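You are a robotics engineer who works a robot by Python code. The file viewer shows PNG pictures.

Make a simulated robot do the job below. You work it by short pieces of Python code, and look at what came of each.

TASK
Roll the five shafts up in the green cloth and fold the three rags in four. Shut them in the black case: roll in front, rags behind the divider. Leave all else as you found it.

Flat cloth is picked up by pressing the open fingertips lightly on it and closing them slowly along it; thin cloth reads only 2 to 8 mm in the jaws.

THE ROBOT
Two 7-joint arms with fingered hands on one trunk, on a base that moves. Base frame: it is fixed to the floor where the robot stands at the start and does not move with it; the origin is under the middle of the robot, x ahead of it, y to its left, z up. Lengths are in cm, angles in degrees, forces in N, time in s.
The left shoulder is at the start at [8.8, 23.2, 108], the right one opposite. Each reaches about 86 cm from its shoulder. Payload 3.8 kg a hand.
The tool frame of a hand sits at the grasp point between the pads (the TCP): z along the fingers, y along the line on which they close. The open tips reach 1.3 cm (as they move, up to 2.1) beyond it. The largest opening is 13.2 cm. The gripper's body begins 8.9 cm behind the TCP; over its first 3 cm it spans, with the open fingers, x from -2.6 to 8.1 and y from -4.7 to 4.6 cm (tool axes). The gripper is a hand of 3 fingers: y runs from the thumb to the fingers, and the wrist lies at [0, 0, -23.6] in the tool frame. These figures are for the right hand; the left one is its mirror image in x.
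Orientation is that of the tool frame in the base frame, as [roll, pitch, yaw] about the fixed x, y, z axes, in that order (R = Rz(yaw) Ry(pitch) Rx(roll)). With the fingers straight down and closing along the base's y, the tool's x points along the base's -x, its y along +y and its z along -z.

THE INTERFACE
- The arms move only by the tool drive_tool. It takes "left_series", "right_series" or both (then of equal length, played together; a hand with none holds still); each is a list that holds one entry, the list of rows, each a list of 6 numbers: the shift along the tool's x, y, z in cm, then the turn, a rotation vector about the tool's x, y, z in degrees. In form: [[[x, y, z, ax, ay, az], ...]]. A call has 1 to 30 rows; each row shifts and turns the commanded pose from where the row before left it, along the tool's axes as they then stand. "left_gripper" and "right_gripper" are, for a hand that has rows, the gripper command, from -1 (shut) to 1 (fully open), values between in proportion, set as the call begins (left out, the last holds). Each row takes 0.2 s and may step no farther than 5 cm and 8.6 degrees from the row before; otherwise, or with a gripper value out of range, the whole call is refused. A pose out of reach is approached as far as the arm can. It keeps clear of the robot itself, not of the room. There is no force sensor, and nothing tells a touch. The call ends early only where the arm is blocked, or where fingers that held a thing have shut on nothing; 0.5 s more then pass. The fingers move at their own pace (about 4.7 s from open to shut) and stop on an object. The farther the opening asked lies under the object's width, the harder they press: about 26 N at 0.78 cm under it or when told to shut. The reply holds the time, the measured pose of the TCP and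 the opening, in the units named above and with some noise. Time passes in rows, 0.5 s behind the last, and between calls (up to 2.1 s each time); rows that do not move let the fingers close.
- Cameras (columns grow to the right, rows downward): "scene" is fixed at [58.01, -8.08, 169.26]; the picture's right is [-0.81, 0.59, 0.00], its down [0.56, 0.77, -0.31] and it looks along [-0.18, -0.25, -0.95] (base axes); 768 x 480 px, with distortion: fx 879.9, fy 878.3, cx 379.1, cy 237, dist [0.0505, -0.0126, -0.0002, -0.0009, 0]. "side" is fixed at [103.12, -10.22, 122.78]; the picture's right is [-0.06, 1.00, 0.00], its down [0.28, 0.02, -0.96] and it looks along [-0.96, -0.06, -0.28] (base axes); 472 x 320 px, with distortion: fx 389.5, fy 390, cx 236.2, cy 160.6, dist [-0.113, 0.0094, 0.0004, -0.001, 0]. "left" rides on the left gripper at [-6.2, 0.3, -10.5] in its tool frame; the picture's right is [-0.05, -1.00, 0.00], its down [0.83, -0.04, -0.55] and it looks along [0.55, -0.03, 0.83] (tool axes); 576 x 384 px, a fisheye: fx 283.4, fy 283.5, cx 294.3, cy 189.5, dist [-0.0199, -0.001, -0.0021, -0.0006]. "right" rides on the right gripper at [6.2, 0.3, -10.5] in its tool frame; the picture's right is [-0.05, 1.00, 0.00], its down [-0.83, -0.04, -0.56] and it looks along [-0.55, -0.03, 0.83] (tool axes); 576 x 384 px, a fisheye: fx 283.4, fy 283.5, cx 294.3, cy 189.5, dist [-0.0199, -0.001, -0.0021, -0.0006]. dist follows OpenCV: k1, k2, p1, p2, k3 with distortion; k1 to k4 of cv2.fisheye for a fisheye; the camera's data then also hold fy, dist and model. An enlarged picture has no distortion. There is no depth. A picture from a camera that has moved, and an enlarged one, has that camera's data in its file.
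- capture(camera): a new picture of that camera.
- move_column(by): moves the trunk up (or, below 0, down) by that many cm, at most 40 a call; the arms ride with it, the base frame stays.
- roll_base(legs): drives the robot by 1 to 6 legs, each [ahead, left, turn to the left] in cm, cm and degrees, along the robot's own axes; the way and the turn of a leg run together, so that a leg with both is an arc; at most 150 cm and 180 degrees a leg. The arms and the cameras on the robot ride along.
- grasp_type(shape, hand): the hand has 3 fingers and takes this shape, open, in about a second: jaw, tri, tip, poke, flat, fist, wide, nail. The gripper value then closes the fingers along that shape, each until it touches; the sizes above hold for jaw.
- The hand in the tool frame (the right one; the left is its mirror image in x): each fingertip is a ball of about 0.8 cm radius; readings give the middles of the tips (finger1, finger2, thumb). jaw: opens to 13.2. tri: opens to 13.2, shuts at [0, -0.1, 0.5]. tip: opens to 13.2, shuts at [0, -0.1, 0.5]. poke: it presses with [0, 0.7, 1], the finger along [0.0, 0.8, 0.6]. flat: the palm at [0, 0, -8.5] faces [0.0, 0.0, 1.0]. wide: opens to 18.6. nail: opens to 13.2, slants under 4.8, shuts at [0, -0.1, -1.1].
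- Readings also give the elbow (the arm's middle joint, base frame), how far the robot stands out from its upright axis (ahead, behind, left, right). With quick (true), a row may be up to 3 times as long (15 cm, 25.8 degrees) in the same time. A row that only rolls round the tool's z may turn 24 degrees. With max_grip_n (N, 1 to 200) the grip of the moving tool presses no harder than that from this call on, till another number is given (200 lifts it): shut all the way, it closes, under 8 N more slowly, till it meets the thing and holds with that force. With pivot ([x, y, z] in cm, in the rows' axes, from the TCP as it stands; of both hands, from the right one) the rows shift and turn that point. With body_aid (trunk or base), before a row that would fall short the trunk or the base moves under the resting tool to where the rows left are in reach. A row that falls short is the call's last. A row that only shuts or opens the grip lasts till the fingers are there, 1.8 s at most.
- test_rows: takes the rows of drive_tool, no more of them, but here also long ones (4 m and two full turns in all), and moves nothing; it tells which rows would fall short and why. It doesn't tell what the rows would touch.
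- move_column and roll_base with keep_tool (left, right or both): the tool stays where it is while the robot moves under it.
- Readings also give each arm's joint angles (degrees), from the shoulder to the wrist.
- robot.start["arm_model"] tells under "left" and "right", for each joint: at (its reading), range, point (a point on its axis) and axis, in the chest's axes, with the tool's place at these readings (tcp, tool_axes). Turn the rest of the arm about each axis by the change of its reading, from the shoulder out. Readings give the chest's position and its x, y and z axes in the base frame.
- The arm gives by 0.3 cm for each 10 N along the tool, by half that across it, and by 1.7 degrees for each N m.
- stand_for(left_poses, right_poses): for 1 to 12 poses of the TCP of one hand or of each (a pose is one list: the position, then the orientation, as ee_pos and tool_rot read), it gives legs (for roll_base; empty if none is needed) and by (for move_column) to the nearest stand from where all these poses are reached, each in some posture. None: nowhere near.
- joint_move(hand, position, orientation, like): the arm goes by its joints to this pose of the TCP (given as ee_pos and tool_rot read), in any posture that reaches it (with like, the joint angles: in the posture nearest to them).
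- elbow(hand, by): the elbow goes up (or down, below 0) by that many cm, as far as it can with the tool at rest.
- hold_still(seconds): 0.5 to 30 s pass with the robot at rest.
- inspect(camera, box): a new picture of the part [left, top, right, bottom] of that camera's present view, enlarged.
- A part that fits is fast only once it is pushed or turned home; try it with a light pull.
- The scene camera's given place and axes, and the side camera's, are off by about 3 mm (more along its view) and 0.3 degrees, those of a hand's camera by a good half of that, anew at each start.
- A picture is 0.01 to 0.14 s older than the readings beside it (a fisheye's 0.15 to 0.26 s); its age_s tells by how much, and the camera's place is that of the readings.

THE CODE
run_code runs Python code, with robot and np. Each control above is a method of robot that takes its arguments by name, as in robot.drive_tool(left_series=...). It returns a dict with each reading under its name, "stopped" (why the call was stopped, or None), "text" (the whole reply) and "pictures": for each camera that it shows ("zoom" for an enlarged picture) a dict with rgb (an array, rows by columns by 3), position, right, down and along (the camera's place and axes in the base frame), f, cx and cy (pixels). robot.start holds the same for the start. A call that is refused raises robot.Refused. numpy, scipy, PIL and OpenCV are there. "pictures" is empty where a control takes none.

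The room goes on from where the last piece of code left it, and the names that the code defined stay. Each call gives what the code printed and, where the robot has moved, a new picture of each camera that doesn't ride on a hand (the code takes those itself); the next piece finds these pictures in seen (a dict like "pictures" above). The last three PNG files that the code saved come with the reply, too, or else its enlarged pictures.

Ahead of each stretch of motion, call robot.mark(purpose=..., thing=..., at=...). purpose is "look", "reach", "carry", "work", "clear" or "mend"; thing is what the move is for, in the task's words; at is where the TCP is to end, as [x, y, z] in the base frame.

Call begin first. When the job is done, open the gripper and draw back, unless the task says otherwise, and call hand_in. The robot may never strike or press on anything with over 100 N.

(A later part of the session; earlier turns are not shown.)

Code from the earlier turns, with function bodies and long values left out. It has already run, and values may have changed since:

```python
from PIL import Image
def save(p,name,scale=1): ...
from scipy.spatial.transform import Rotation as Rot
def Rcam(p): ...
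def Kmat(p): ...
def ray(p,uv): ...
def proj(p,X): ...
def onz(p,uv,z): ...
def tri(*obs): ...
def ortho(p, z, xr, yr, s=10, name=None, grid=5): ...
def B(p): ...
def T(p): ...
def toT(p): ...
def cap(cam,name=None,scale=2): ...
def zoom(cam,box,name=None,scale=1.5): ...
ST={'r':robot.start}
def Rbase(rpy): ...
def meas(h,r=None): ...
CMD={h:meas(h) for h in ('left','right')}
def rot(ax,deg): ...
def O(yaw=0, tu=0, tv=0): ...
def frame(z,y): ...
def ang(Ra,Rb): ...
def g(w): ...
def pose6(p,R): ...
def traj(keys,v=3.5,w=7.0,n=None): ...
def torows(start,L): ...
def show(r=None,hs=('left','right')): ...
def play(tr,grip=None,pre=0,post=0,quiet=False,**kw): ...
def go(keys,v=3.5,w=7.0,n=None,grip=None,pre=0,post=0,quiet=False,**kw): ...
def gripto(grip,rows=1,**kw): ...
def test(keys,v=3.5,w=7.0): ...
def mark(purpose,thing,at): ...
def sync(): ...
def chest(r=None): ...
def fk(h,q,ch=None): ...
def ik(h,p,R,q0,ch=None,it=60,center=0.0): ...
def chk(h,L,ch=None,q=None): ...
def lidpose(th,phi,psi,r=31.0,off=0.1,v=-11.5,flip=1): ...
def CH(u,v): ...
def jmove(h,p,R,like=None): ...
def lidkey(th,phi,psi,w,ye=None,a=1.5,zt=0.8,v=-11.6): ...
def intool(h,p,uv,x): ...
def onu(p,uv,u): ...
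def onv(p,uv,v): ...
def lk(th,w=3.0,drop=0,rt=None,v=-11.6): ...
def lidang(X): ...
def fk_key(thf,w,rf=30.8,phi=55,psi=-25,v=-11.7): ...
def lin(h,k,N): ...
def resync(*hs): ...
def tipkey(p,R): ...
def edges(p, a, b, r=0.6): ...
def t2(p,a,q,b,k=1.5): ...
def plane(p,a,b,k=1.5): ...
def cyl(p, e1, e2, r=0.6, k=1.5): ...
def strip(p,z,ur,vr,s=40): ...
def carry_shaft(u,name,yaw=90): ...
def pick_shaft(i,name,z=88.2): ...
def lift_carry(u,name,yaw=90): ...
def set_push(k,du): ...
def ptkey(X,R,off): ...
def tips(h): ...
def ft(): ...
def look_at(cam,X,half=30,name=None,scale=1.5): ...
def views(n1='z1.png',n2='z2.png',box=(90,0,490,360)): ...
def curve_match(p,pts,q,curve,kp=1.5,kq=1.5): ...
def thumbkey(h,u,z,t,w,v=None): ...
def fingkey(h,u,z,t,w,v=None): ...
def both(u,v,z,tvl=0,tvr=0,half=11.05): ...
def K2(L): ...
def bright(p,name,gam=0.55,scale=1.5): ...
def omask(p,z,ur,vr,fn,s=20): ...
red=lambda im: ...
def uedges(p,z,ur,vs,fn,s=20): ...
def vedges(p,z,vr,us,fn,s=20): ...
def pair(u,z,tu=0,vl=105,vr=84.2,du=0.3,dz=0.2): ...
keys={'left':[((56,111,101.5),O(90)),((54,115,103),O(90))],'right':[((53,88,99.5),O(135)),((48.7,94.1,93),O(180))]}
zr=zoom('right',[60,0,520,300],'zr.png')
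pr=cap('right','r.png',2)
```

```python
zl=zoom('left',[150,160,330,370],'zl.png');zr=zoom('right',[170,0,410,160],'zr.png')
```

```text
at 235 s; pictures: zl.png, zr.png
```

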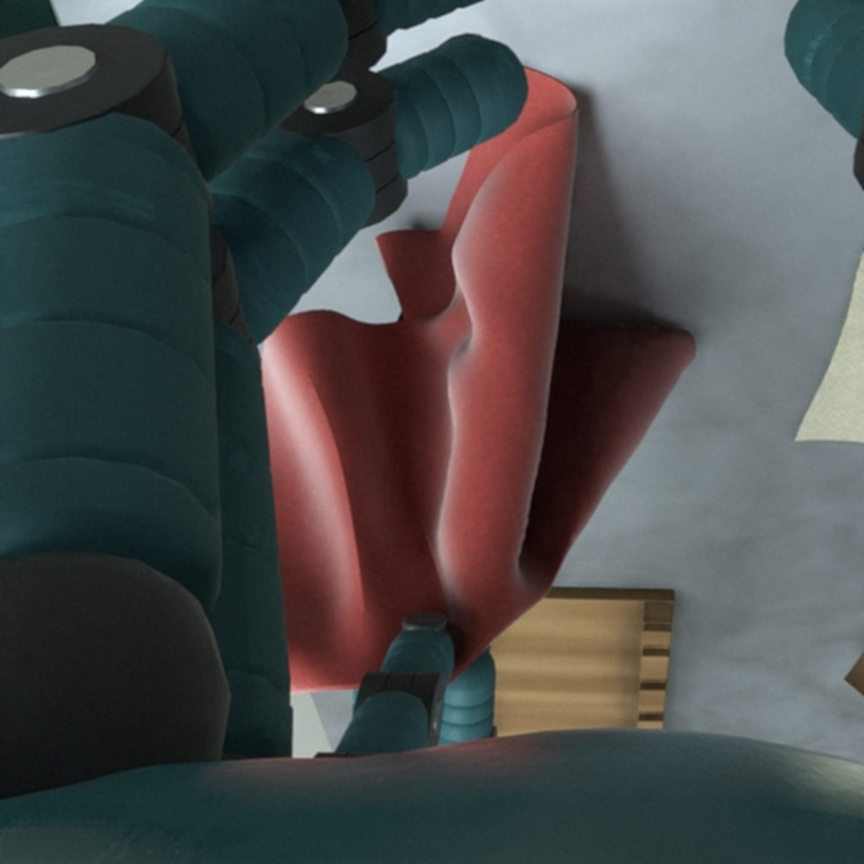

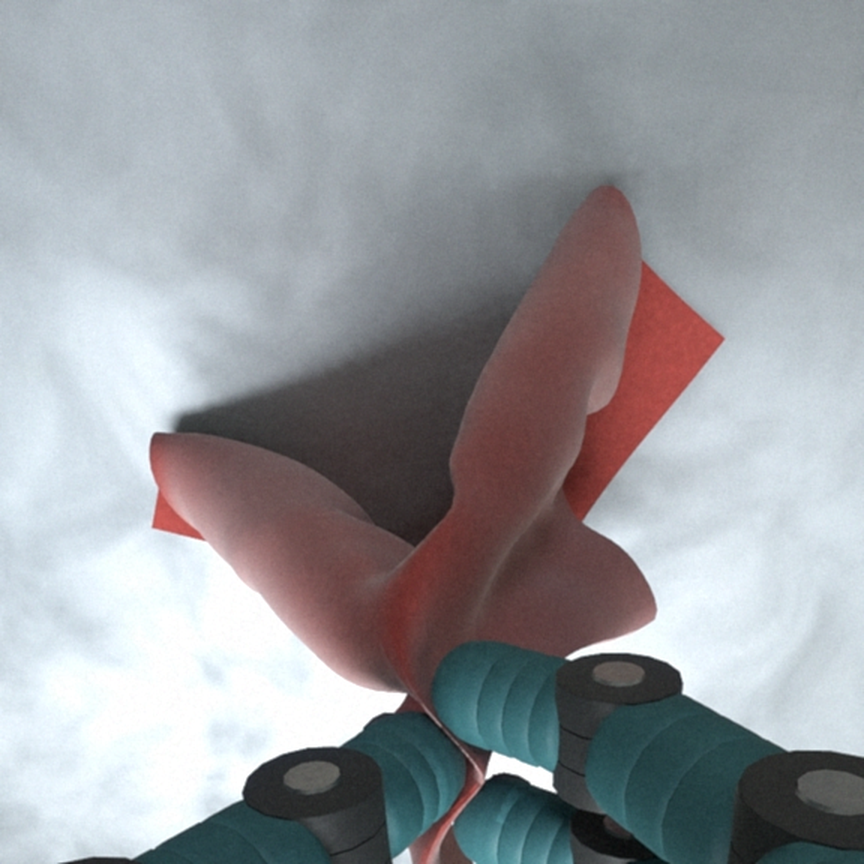

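```python
k=1.5
print('right flute tip',t2(zl,(693,345),zr,(608,188)))
print('left flute tip',t2(zl,(570,100),zr,(153,438)))
print('R corner on table',onz(zr,(724/k,340/k),86.35),'-> left cam',proj(zl,onz(zr,(724/k,340/k),86.35))*k)
print('R edge on table',onz(zr,(643/k,262/k),86.35),onz(zr,(585/k,520/k),86.35))
print('L corner on table',onz(zr,(153/k,527/k),86.35),'-> left cam',proj(zl,onz(zr,(153/k,527/k),86.35))*k)
for z in (86,87,88): X=onz(zl,(378/k,238/k),z);print('left cam corner',X,proj(zr,X)*k)
for z in (88,90,92,94): X=onz(zl,(320/k,312/k),z);print('left cam hem',X,proj(zr,X)*k,proj(pr,X)*2)
for z in (88,92,96,100): X=onz(zr,(655/k,612/k),z);print('right flute2',X,proj(zl,X)*k)
for z in (98,100,102): X=onz(pr,(610/2,535/2),z);print('near tip',X,proj(zl,X)*k)
z3=zoom('left',[0,150,400,384],'z3.png')
```

```text
right flute tip (array([56.74, 89.86, 85.88]), [0.36, 0.36])
left flute tip (array([ 51.41, 103.52,  86.86]), [0.32, 0.32])
R corner on table [53.4  86.33 86.35] -> left cam [[624.56 402.35]]
R edge on table [55.39 88.86 86.35] [48.54 90.16 86.35]
L corner on table [ 49.02 104.39  86.35] -> left cam [[512.63  68.15]]
left cam corner [43.09 95.73 86.  ] [[426.97 677.15]]
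left cam corner [43.48 96.66 87.  ] [[399.75 679.7 ]]
left cam corner [43.87 97.59 88.  ] [[370.47 682.44]]
left cam hem [41.02 93.44 88.  ] [[491.63 749.39]] [[618.35 330.74]]
left cam hem [42.02 95.63 90.  ] [[428.86 754.98]] [[572.91 334.71]]
left cam hem [43.03 97.82 92.  ] [[354.92 761.58]] [[519.68 339.63]]
left cam hem [ 44.03 100.    94.  ] [[266.55 769.46]] [[457.75 345.72]]
right flute2 [45.91 87.97 88.  ] [[452.98 403.65]]
right flute2 [47.36 88.97 92.  ] [[467.24 472.88]]
right flute2 [48.81 89.97 96.  ] [[484.97 558.94]]
right flute2 [ 50.26  90.96 100.  ] [[507.61 668.81]]
near tip [37.19 94.25 98.  ] [[ 81.72 534.63]]
near tip [ 39.55  94.25 100.  ] [[127.3  603.92]]
near tip [ 41.91  94.24 102.  ] [[178.94 682.41]]
at 235 s; pictures: z3.png
```

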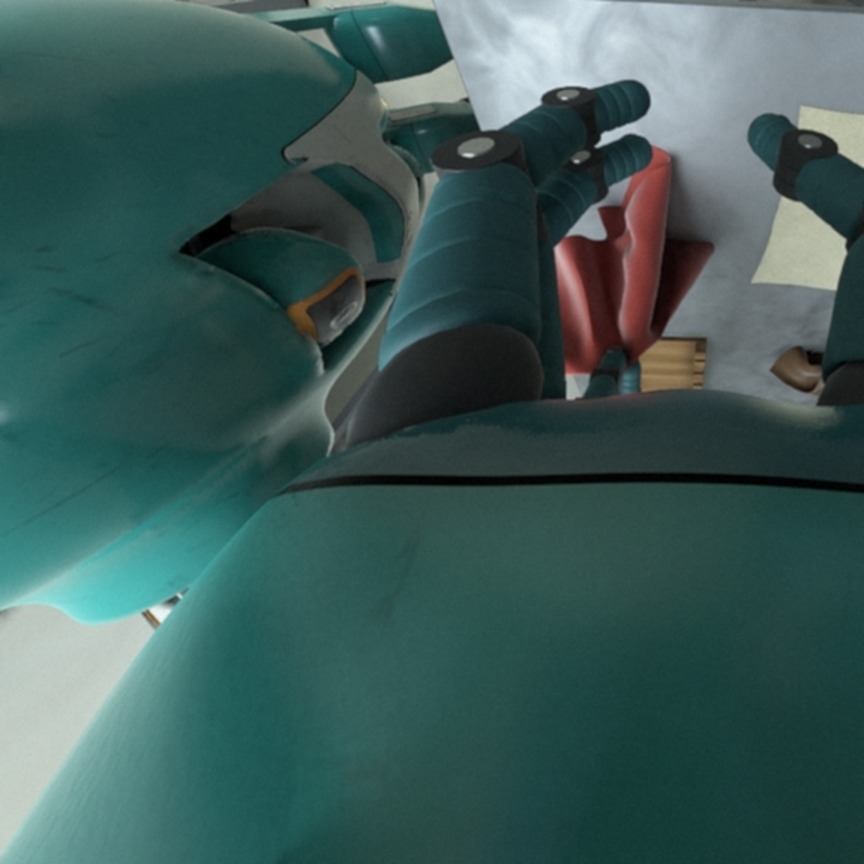

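```python
keys={'right':[((57,94.8,100.5),O(180,8)),((66,95,95),O(180,18)),((73,95,90),O(180,26))]}
r=test(keys)
mark('mend','the red rag',(73,95,90))
go(keys,v=2.0)
pr=cap('right','r.png',2)
pl=cap('left','l.png',2)
```

```text
8 rows: every row is in reach
right fingertips at the last pose, as now bent (base frame): [[86.1, 84.1, 90.1], [83.9, 84.2, 89.1], [85.1, 85.5, 89.7]]
right p [73.04 95.09 89.94] err [ 0.04  0.09 -0.06] aerr 0.4 w 0.0 q [125.6, 35.6, -86.4, 72.7, -100.5, 73.7, -23.1] elb [ 47.  70. 113.]
t 238.0 stopped None chest [ 10.25  95.2  106.45]
at 238 s; pictures: scene, side, r.png, l.png
```

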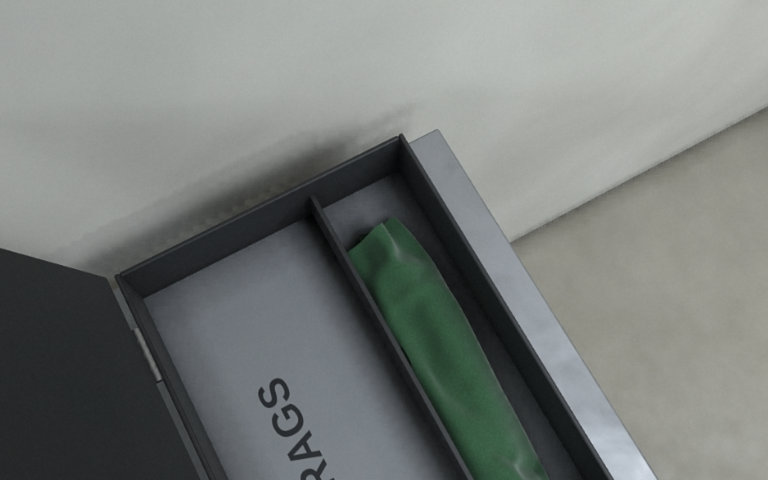

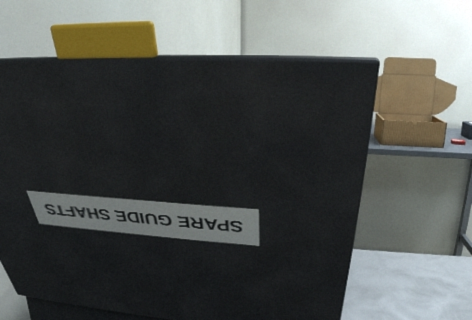

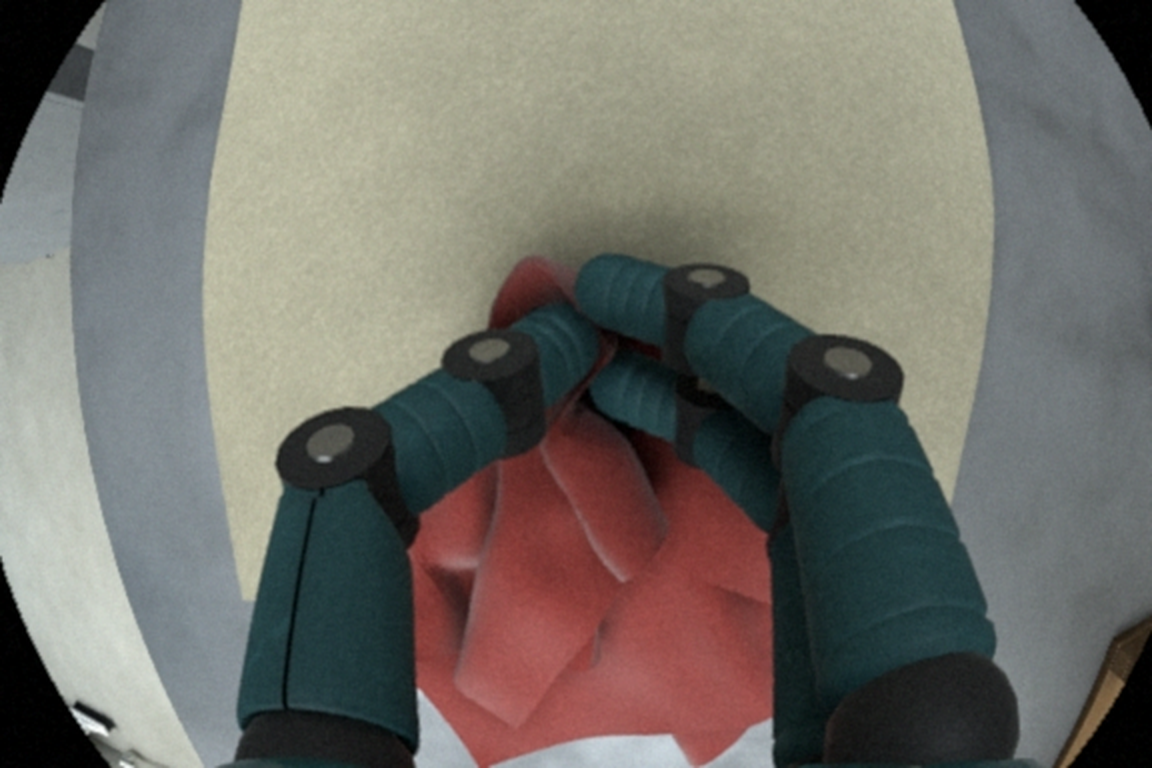

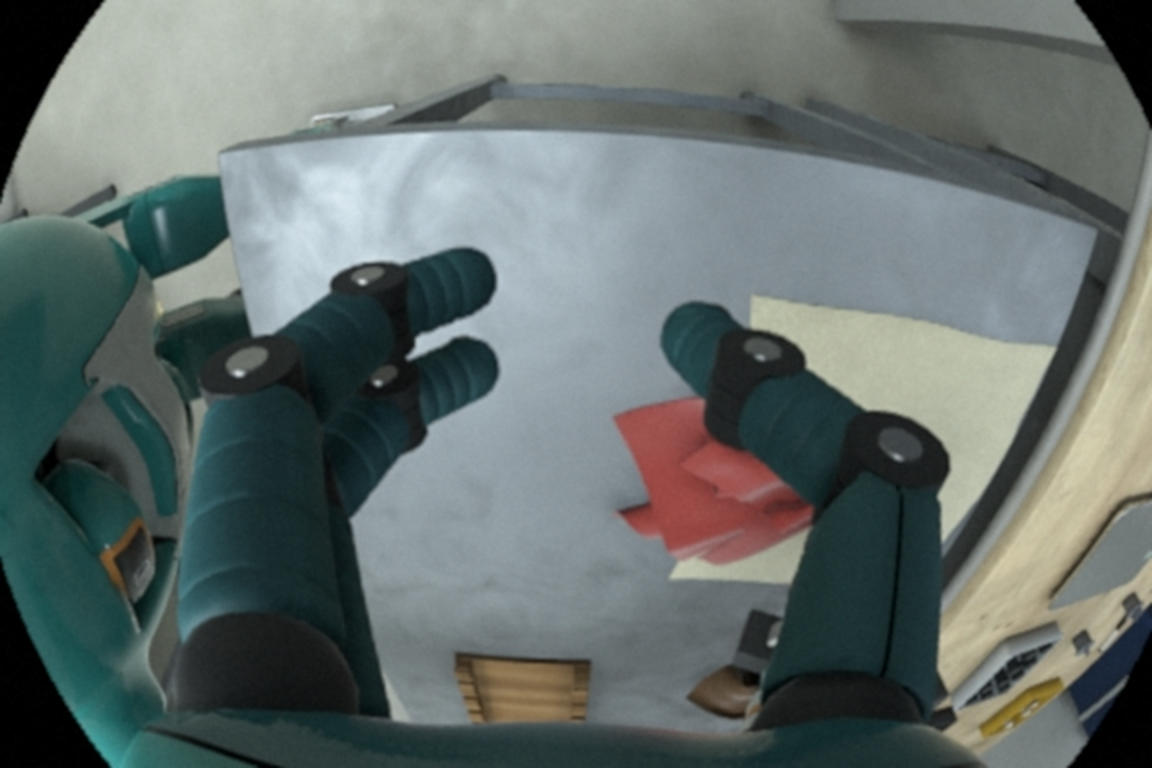

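```python
show()
zl=zoom('left',[290,175,420,305],'zl.png')
zr=zoom('right',[170,200,420,384],'zr.png')
a=ortho(zl,85.8,(48,78),(78,110),s=18);b=ortho(zr,86.4,(48,78),(78,110),s=18)
Image.fromarray(np.hstack([a,b])).save('o.png')
```

```text
left p [ 54.03 115.04 102.98] err [ 0.03  0.04 -0.02] aerr 0.1 w 3.71 q [146.3, 75.5, -95.1, 102.6, -61.2, 93.6, 56.2] elb [ 35. 138. 123.]
right p [73.04 95.09 89.94] err [ 0.04  0.09 -0.06] aerr 0.4 w 0.0 q [125.6, 35.6, -86.4, 72.7, -100.5, 73.7, -23.1] elb [ 47.  70. 113.]
t 238.0 stopped None chest [ 10.25  95.2  106.45]
at 238 s; pictures: zl.png, zr.png, o.png
```

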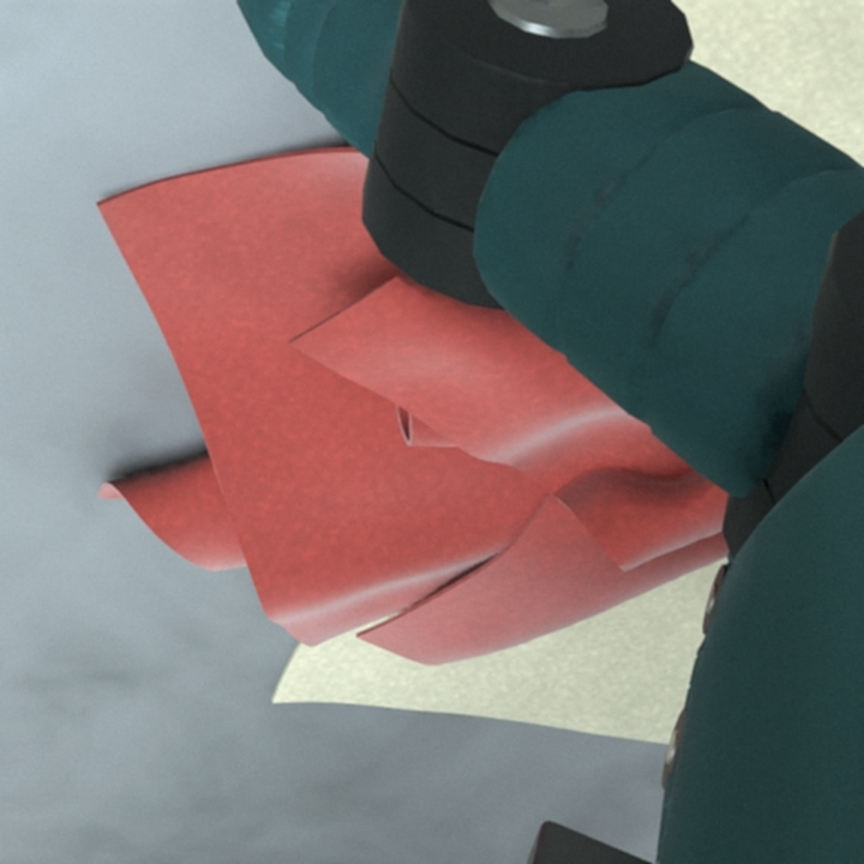

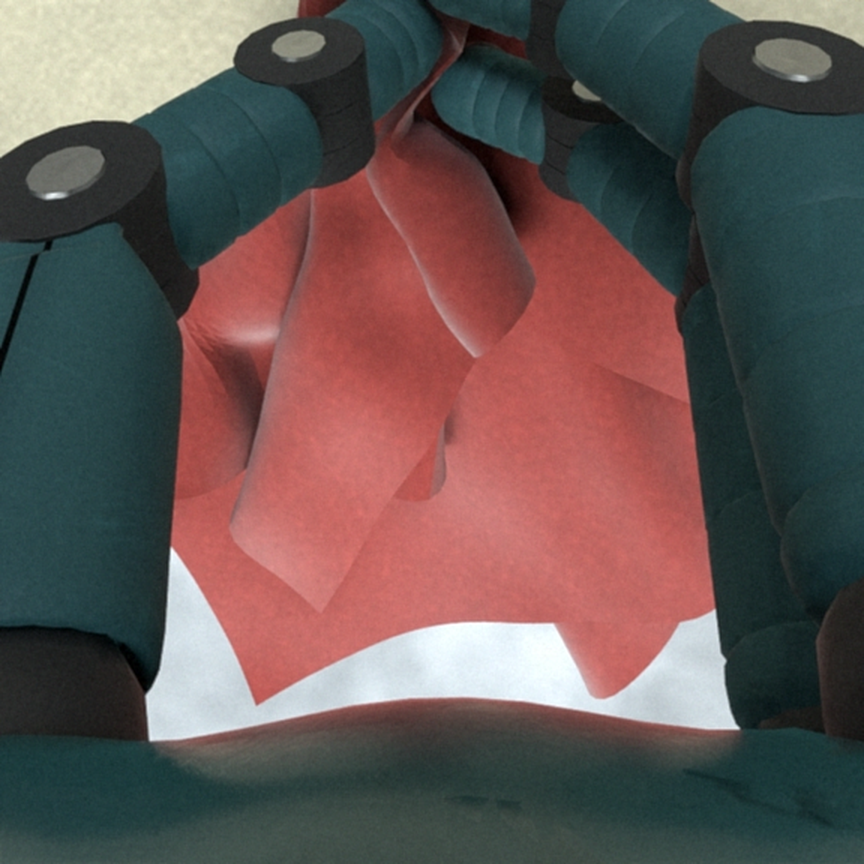

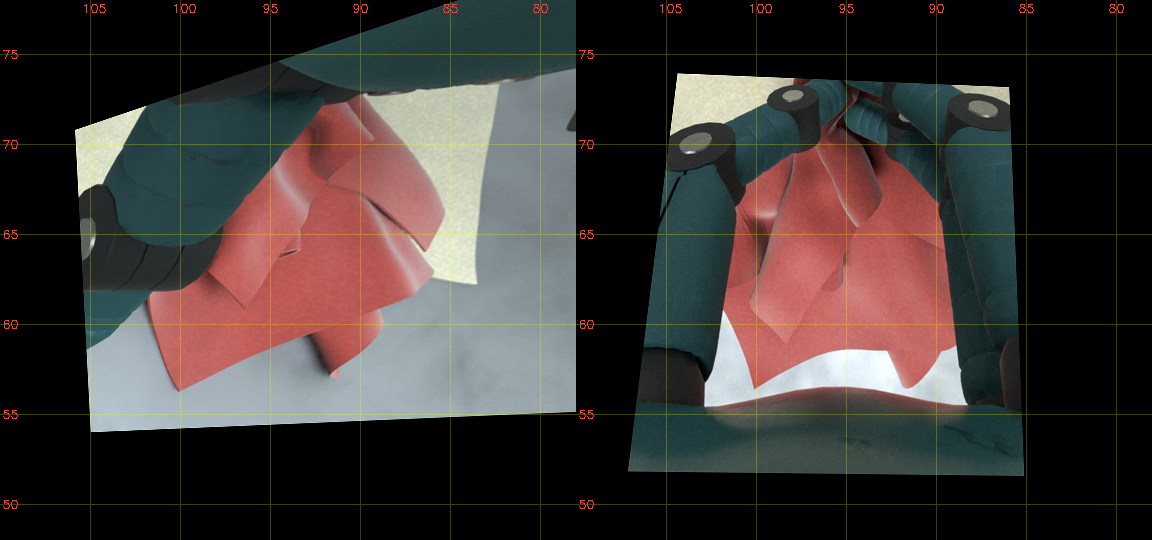

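```python
keys={'left':[((55,108,100),O(120)),((58,99.8,93),O(151))],'right':[((73.5,92.5,94.5),O(180,24,14)),((74,90.5,97),O(180,20,22))]}
r=test(keys)
tr=traj(keys,v=2.5,w=7)
def capsules(h,p,R):
    sx=1 if h=='right' else -1
    pts=[((0,0,-23.6),6),((0,0,-17),4.5),((0,0,-11.5),4.7),((sx*6.2,0,-11),2.6),((-sx*4.5,0,-12),2.2),((0,5.3,-4.2),1.6),((0,-5.3,-4.2),1.4),((0,0,0),2.5)]
    return [(np.array(p)+R@np.array(x),r) for x,r in pts]
def clearance(tr):
    out=[]
    for a,b in zip(tr['left'],tr['right']):
        A=capsules('left',*a);Bb=capsules('right',*b)
        out.append(min(np.linalg.norm(x-y)-r-s for x,r in A for y,s in Bb))
    return np.round(out,1)
print(clearance(tr))
print(clearance({'left':[((59,98.6,87.2),O(151))],'right':[keys['right'][-1]]}))
```

```text
9 rows: every row is in reach
left fingertips at the last pose, as now bent (base frame): [[68.1, 90.0, 92.5], [70.0, 88.6, 92.5], [72.2, 93.6, 92.6]]
right fingertips at the last pose, as now bent (base frame): [[86.6, 79.8, 96.8], [84.3, 79.8, 96.0], [85.4, 81.0, 96.9]]
[ 9.8 10.  10.3 10.7 10.8 10.5  9.   7.9  7.4]
[6.4]
at 238 s; pictures: scene, side
```

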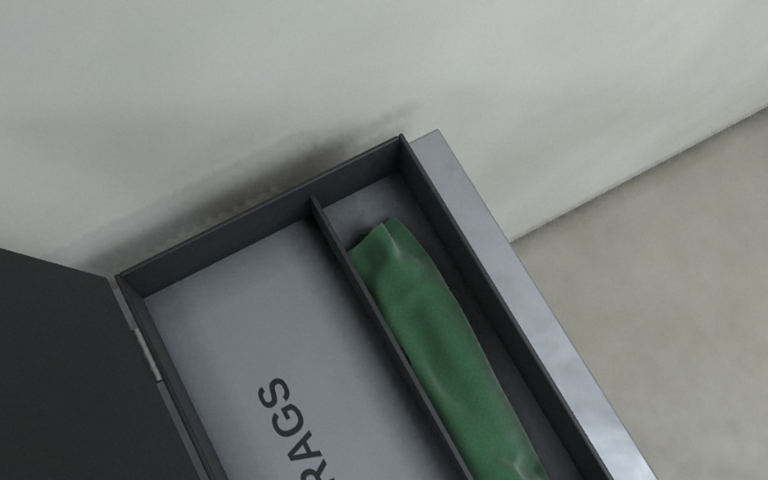

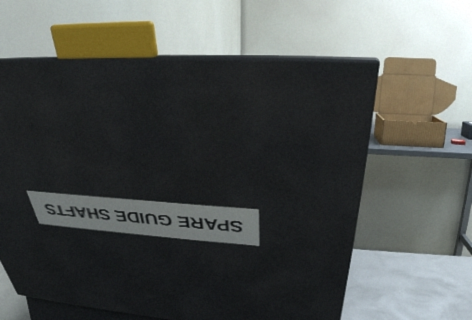

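```python
keys={'left':[((55,108,100),O(120)),((58,99.8,93),O(151))],'right':[((72.5,93,94.5),O(180,24,14)),((71.5,91.5,97.5),O(180,18,26))]}
tr=traj(keys,v=2.5,w=7);print(clearance(tr))
mark('mend','the red rag',(59,98.6,87.2))
play(tr)
pl=cap('left','l.png',2);pr=cap('right','r.png',2)
zl=zoom('left',[150,40,450,340])
im=ortho(zl,85.7,(50,76),(82,108),s=30,name='o.png',grid=2)
```

```text
[ 9.7  9.5  9.6  9.9 10.1  9.3  7.7  6.3  4.9]
left p [57.98 99.84 92.91] err [-0.02  0.04 -0.09] aerr 0.2 w 3.71 q [142.8, 48.4, -104.3, 91.1, -61.2, 75.9, 125.4] elb [ 43. 125. 122.]
right p [71.61 91.58 97.52] err [0.11 0.08 0.02] aerr 0.3 w 0.0 q [119.4, 52.6, -70.6, 77.1, -79.4, 68.1, -43.0] elb [ 45.  60. 113.]
t 240.3 stopped None chest [ 10.27  95.22 106.43]
at 240 s; pictures: scene, side, l.png, r.png, o.png
```

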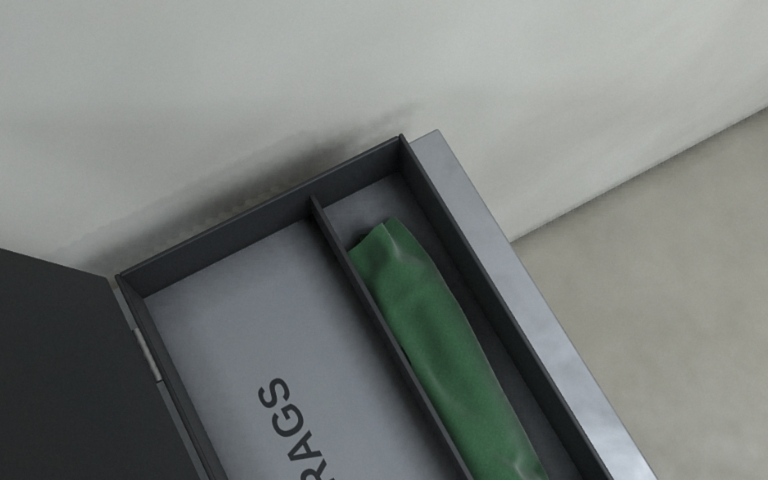

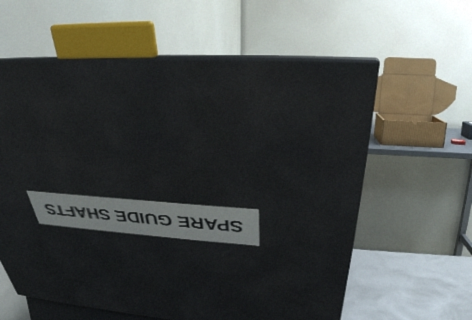

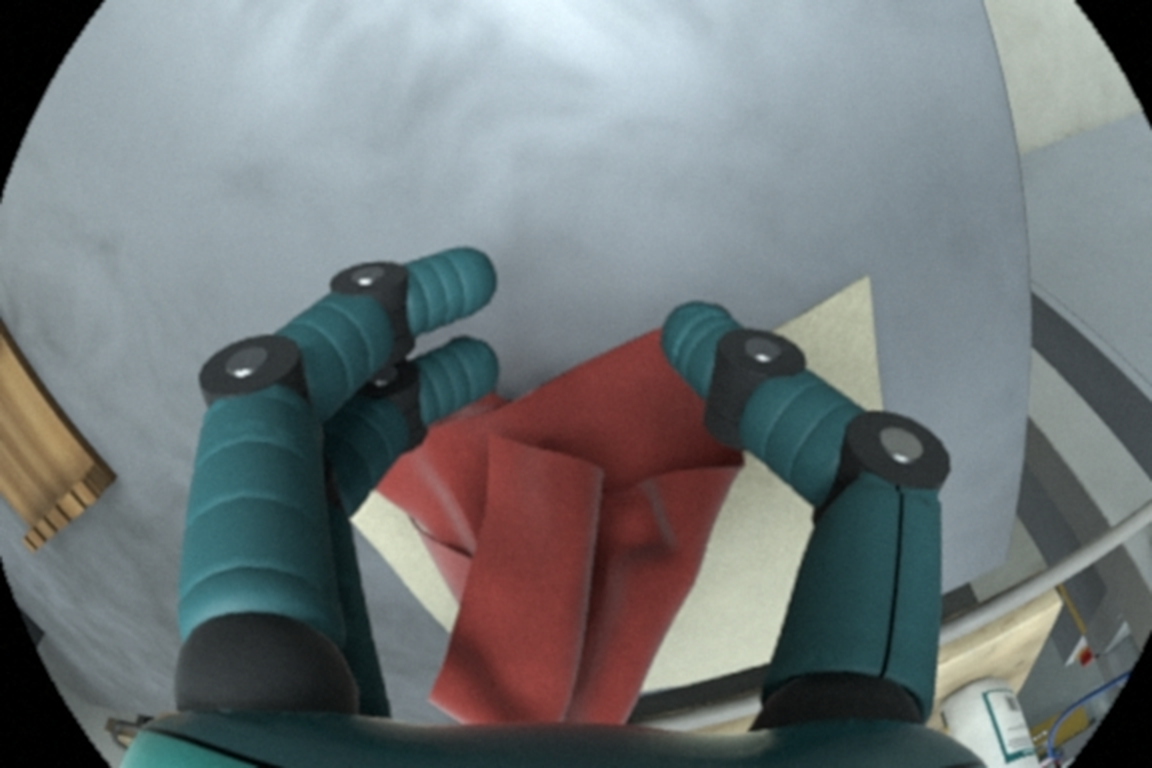

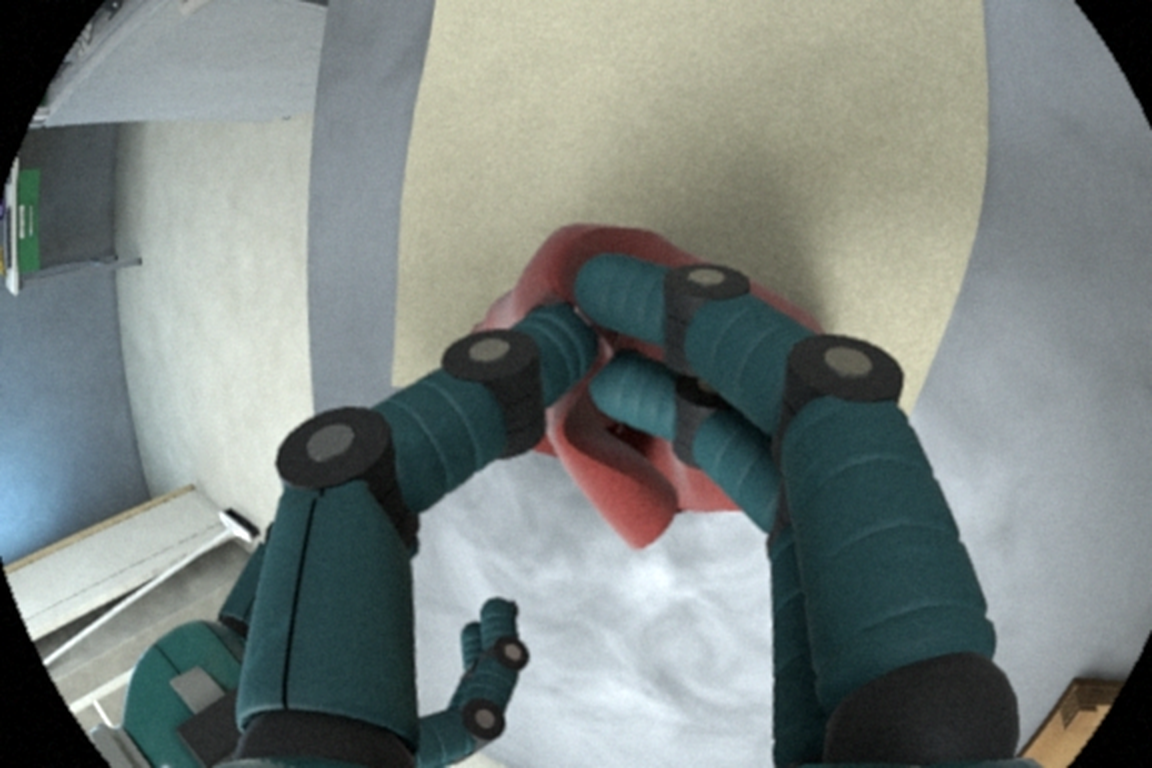

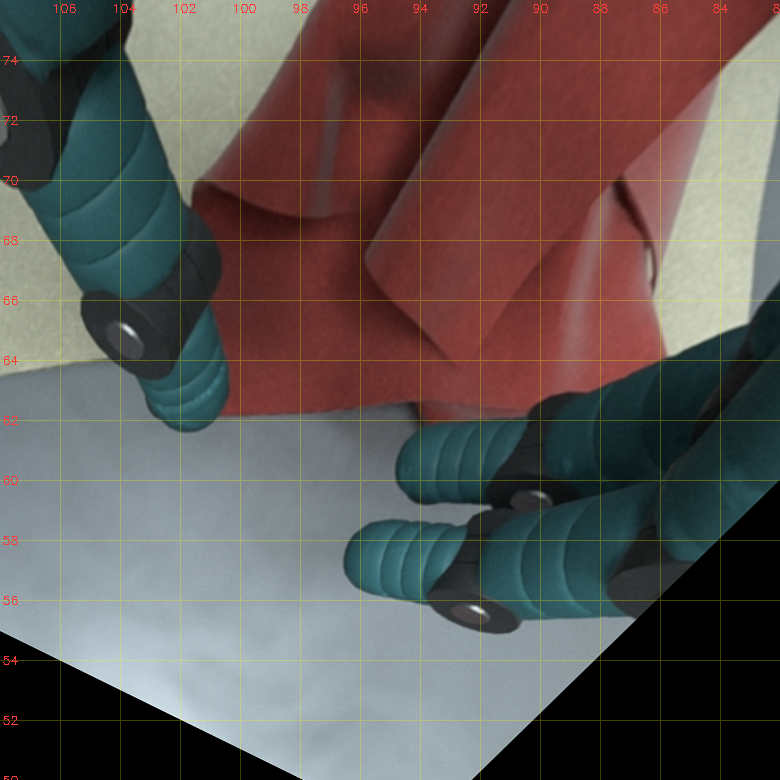

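```python
TH=np.array([0,-2.78,0.41])
Rth=O(135)@Rot.from_rotvec(np.radians([-6,0,0])).as_matrix()
print('thumb z off',(Rth@TH)[2],'finger z off',(Rth@np.array([1.2,2.6,0.5]))[2])
def thk(X,R): return (np.array(X,float)-R@TH,R)
kl=[thk((62.9,100,89),Rth),thk((63.0,99.9,86.68),Rth)]
print(kl[-1][0])
print(clearance({'left':kl,'right':[CMD['right']]*2}))
z3=zoom('right',[220,190,300,270],'z3.png')
zl=zoom('left',[300,130,400,250],'zl.png')
```

```text
thumb z off -0.6983431049850686 finger z off -0.22548694318823753
[61.08 97.98 87.38]
[1.5 2.5]
at 240 s; pictures: z3.png, zl.png
```

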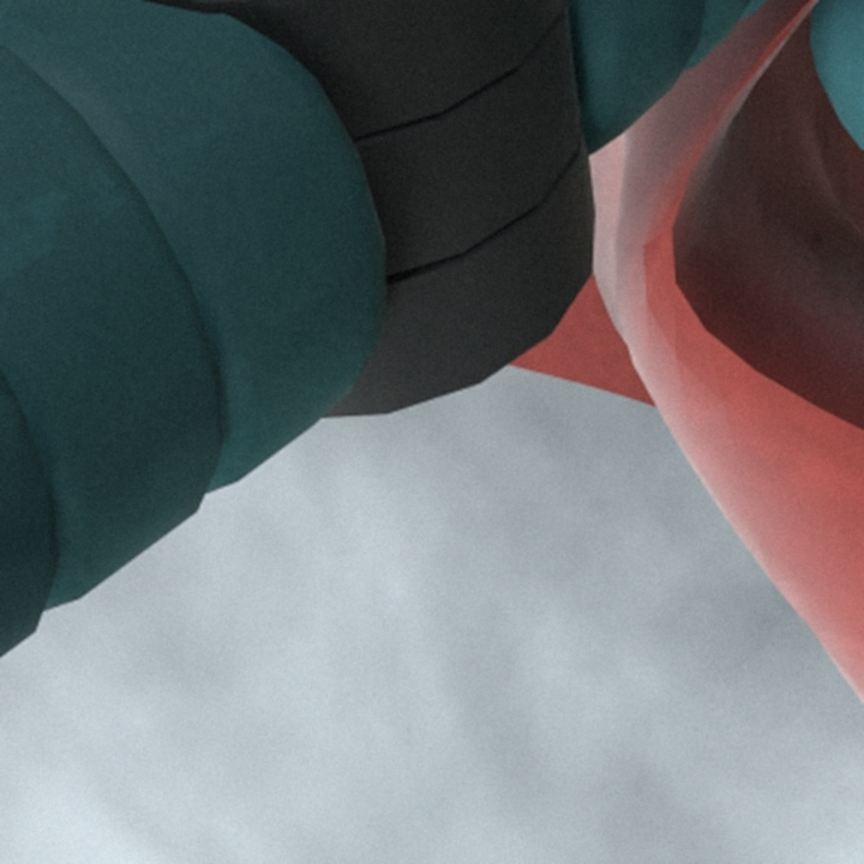

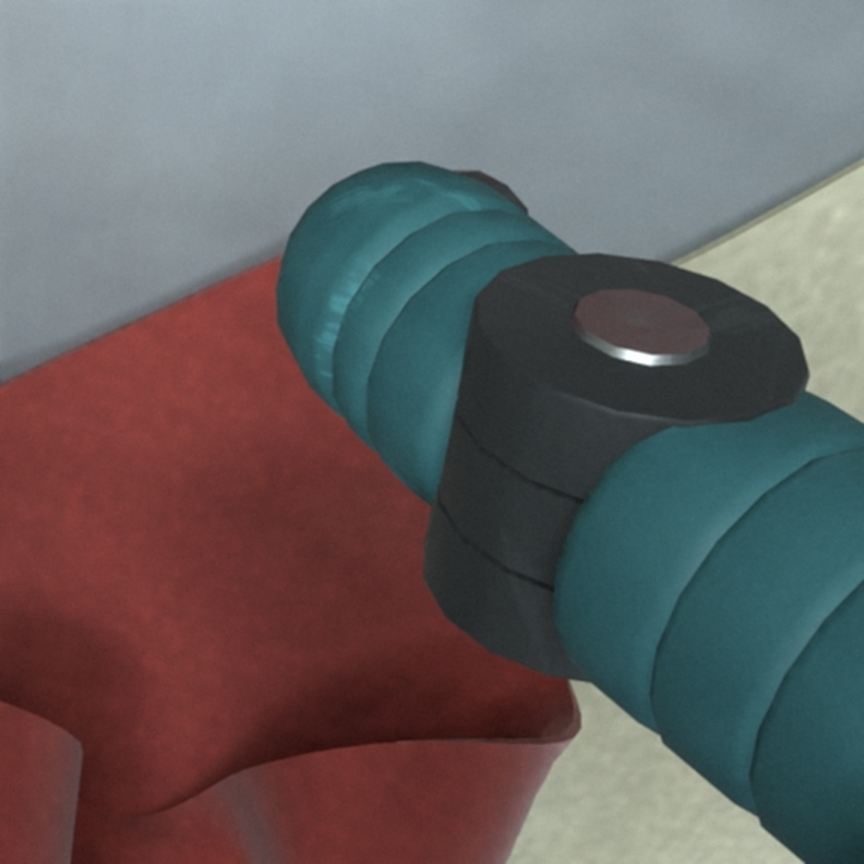

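```python
Rth=O(135,11,-11)@Rot.from_rotvec(np.radians([-9,0,0])).as_matrix()
print('thumb z',(Rth@TH)[2],'fingers z',(Rth@np.array([1.2,2.6,0.5]))[2],(Rth@np.array([-1.2,2.6,0.5]))[2])
kl=[thk((62.8,100.1,89),Rth),thk((63.0,100.0,86.65),Rth)]
Rr=O(180,18,30)
kr=[((71,91,97.3),Rr),((70.5,91,97),Rr)]
tr=traj({'left':kl,'right':kr},v=[2,0.7],w=6);print(clearance(tr))
play(tr)
pl=cap('left','l.png',2)
```

```text
thumb z -0.8026155604985016 fingers z 0.230336339959879 -0.41134149791917485
[4.8 4.7 4.7 4.7 4.6 4.5 4.5 4.5]
left p [60.96 98.39 87.64] err [0.05 0.09 0.19] aerr 0.3 w 3.71 q [131.6, 55.5, -100.7, 95.7, -67.2, 56.4, 104.0] elb [ 44. 130. 118.]
right p [70.6  91.14 97.03] err [0.1  0.14 0.03] aerr 0.2 w 0.0 q [116.0, 55.8, -68.4, 81.2, -77.6, 64.9, -44.3] elb [ 44.  58. 112.]
t 242.4 stopped None chest [ 10.24  95.21 106.41]
at 243 s; pictures: scene, side, l.png
```

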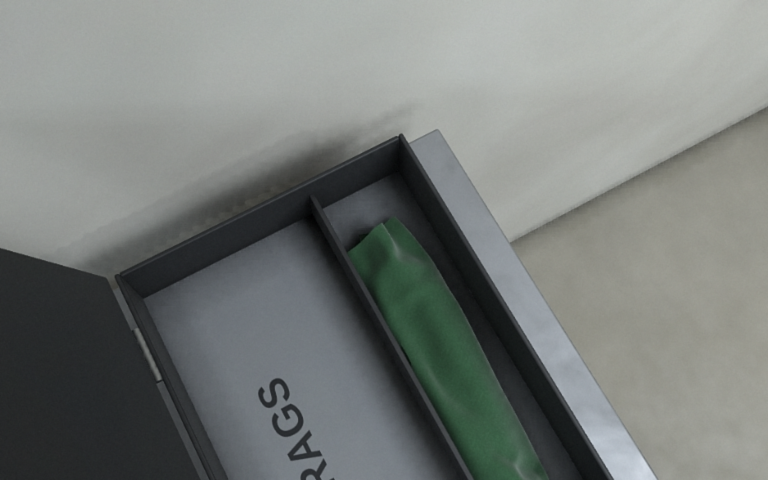

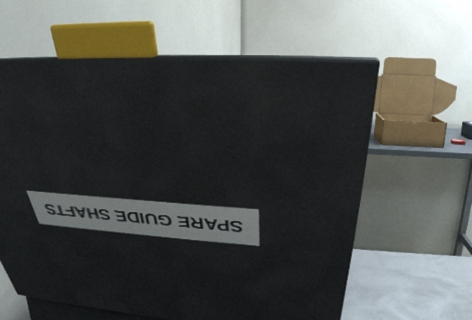

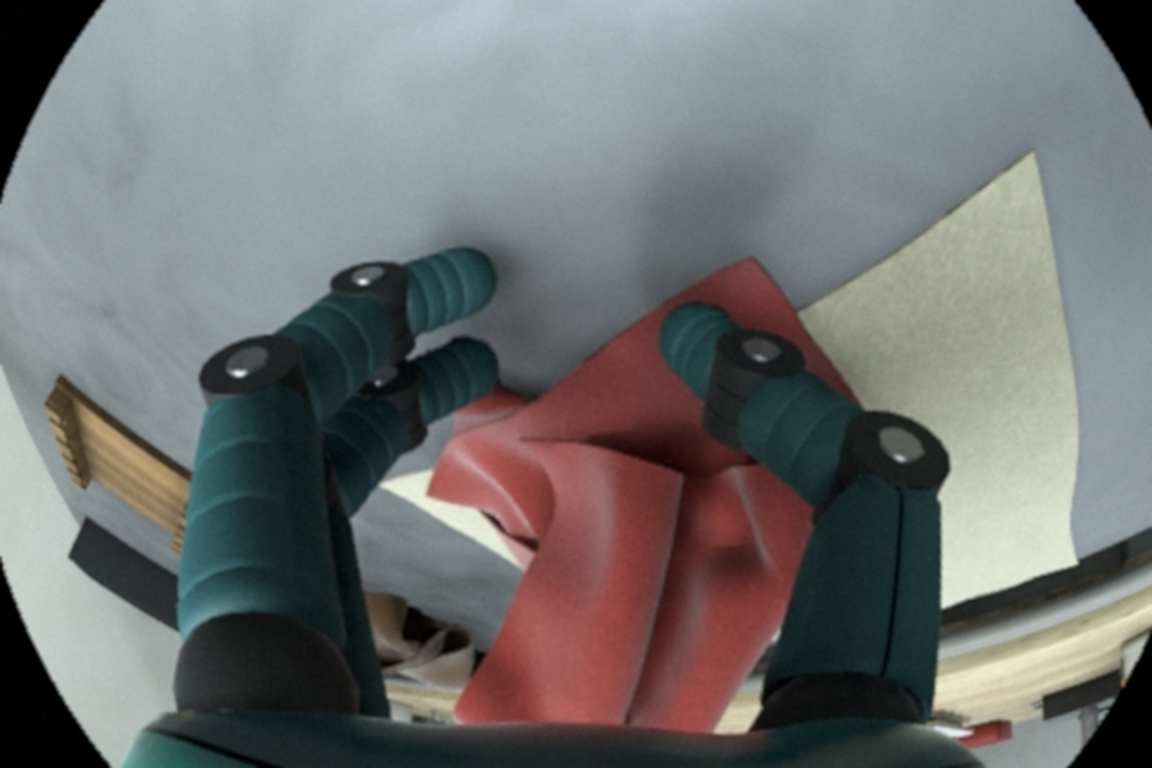

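```python
go({'left':[thk((48.5,104,86.68),Rth)],'right':[((58.5,92.5,97),O(180,14,30))]},v=1.8)
pl=cap('left','l.png',2)
zl=zoom('left',[150,40,450,340])
im=ortho(zl,85.7,(40,66),(84,110),s=30,name='o.png',grid=2)
```

```text
left p [ 46.55 102.32  87.72] err [0.14 0.02 0.24] aerr 0.8 w 3.71 q [138.8, 70.8, -105.1, 131.3, -79.9, 50.9, 127.2] elb [ 38. 137. 120.]
right p [58.61 92.54 97.03] err [0.11 0.04 0.03] aerr 0.2 w 0.0 q [117.5, 65.3, -69.1, 108.7, -79.5, 62.9, -22.6] elb [ 41.  54. 113.]
t 244.8 stopped None chest [ 10.28  95.18 106.34]
at 246 s; pictures: scene, side, l.png, o.png
```

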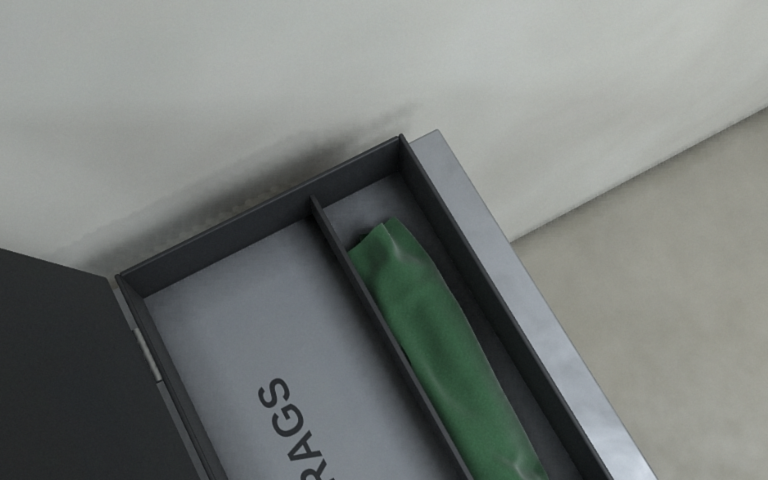

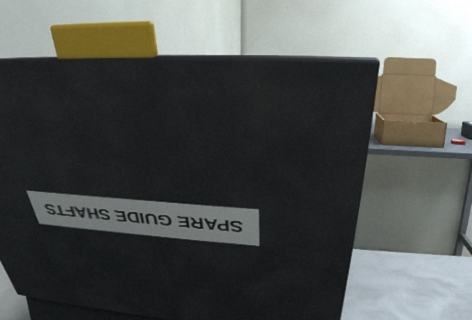

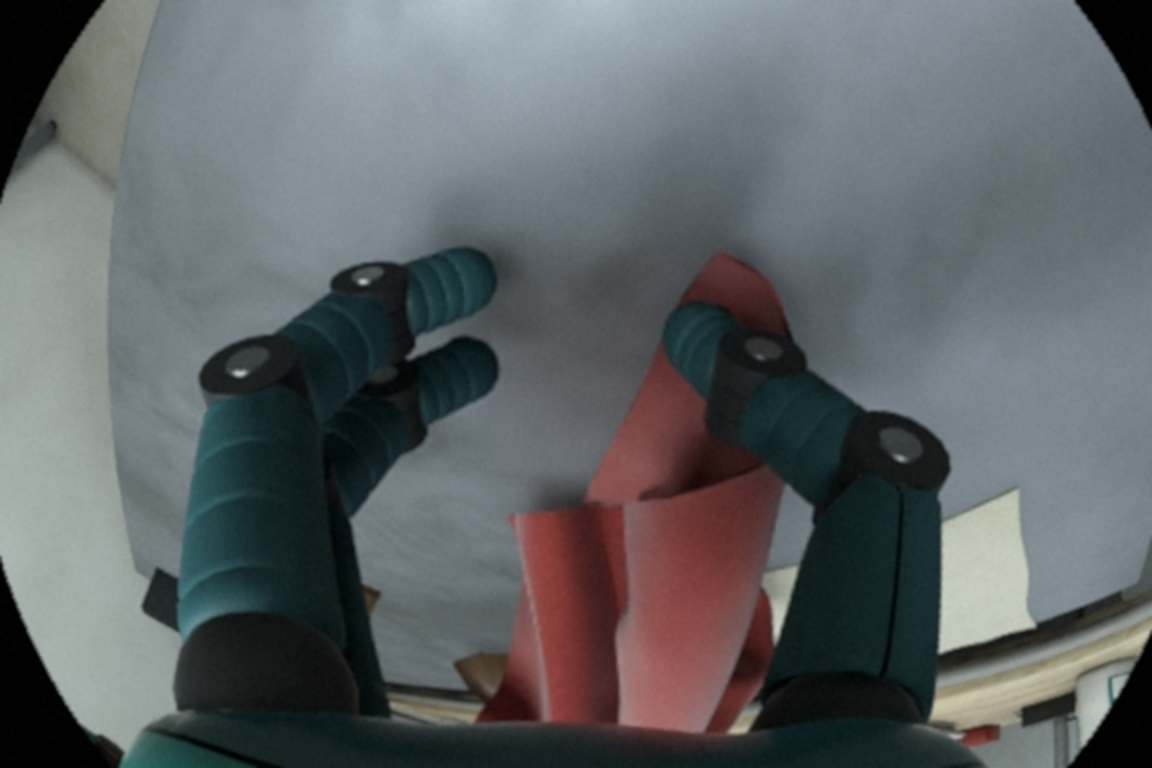

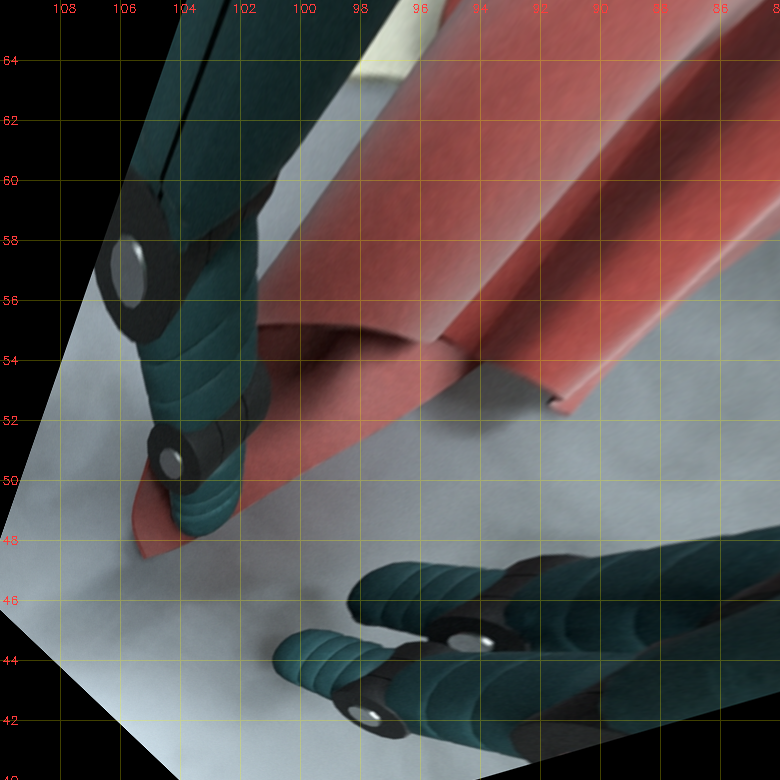

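```python
show()
zl=zoom('left',[270,110,420,270],'zl.png')
pr=cap('right','r.png',2)
for uv in [(722,253),(680,305),(640,385),(588,500),(765,280),(790,335)]:
    print(uv,onz(pl,(uv[0]/2,uv[1]/2),85.75).round(2),onz(pl,(uv[0]/2,uv[1]/2),87).round(2))
```

```text
left p [ 46.55 102.32  87.72] err [0.14 0.02 0.24] aerr 0.8 w 3.71 q [138.8, 70.8, -105.1, 131.3, -79.9, 50.9, 127.2] elb [ 38. 137. 120.]
right p [58.61 92.54 97.03] err [0.11 0.04 0.03] aerr 0.2 w 0.0 q [117.5, 65.3, -69.1, 108.7, -79.5, 62.9, -22.6] elb [ 41.  54. 113.]
t 244.8 stopped None chest [ 10.28  95.18 106.34]
(722, 253) [ 47.44 105.26  85.75] [ 46.7  105.78  87.  ]
(680, 305) [ 48.06 103.53  85.75] [ 47.25 104.27  87.  ]
(640, 385) [ 49.67 100.77  85.75] [ 48.66 101.84  87.  ]
(588, 500) [53.55 94.64 85.75] [52.06 96.46 87.  ]
(765, 280) [ 48.64 105.6   85.75] [ 47.76 106.08  87.  ]
(790, 335) [ 50.48 105.15  85.75] [ 49.37 105.69  87.  ]
at 246 s; pictures: zl.png, r.png
```

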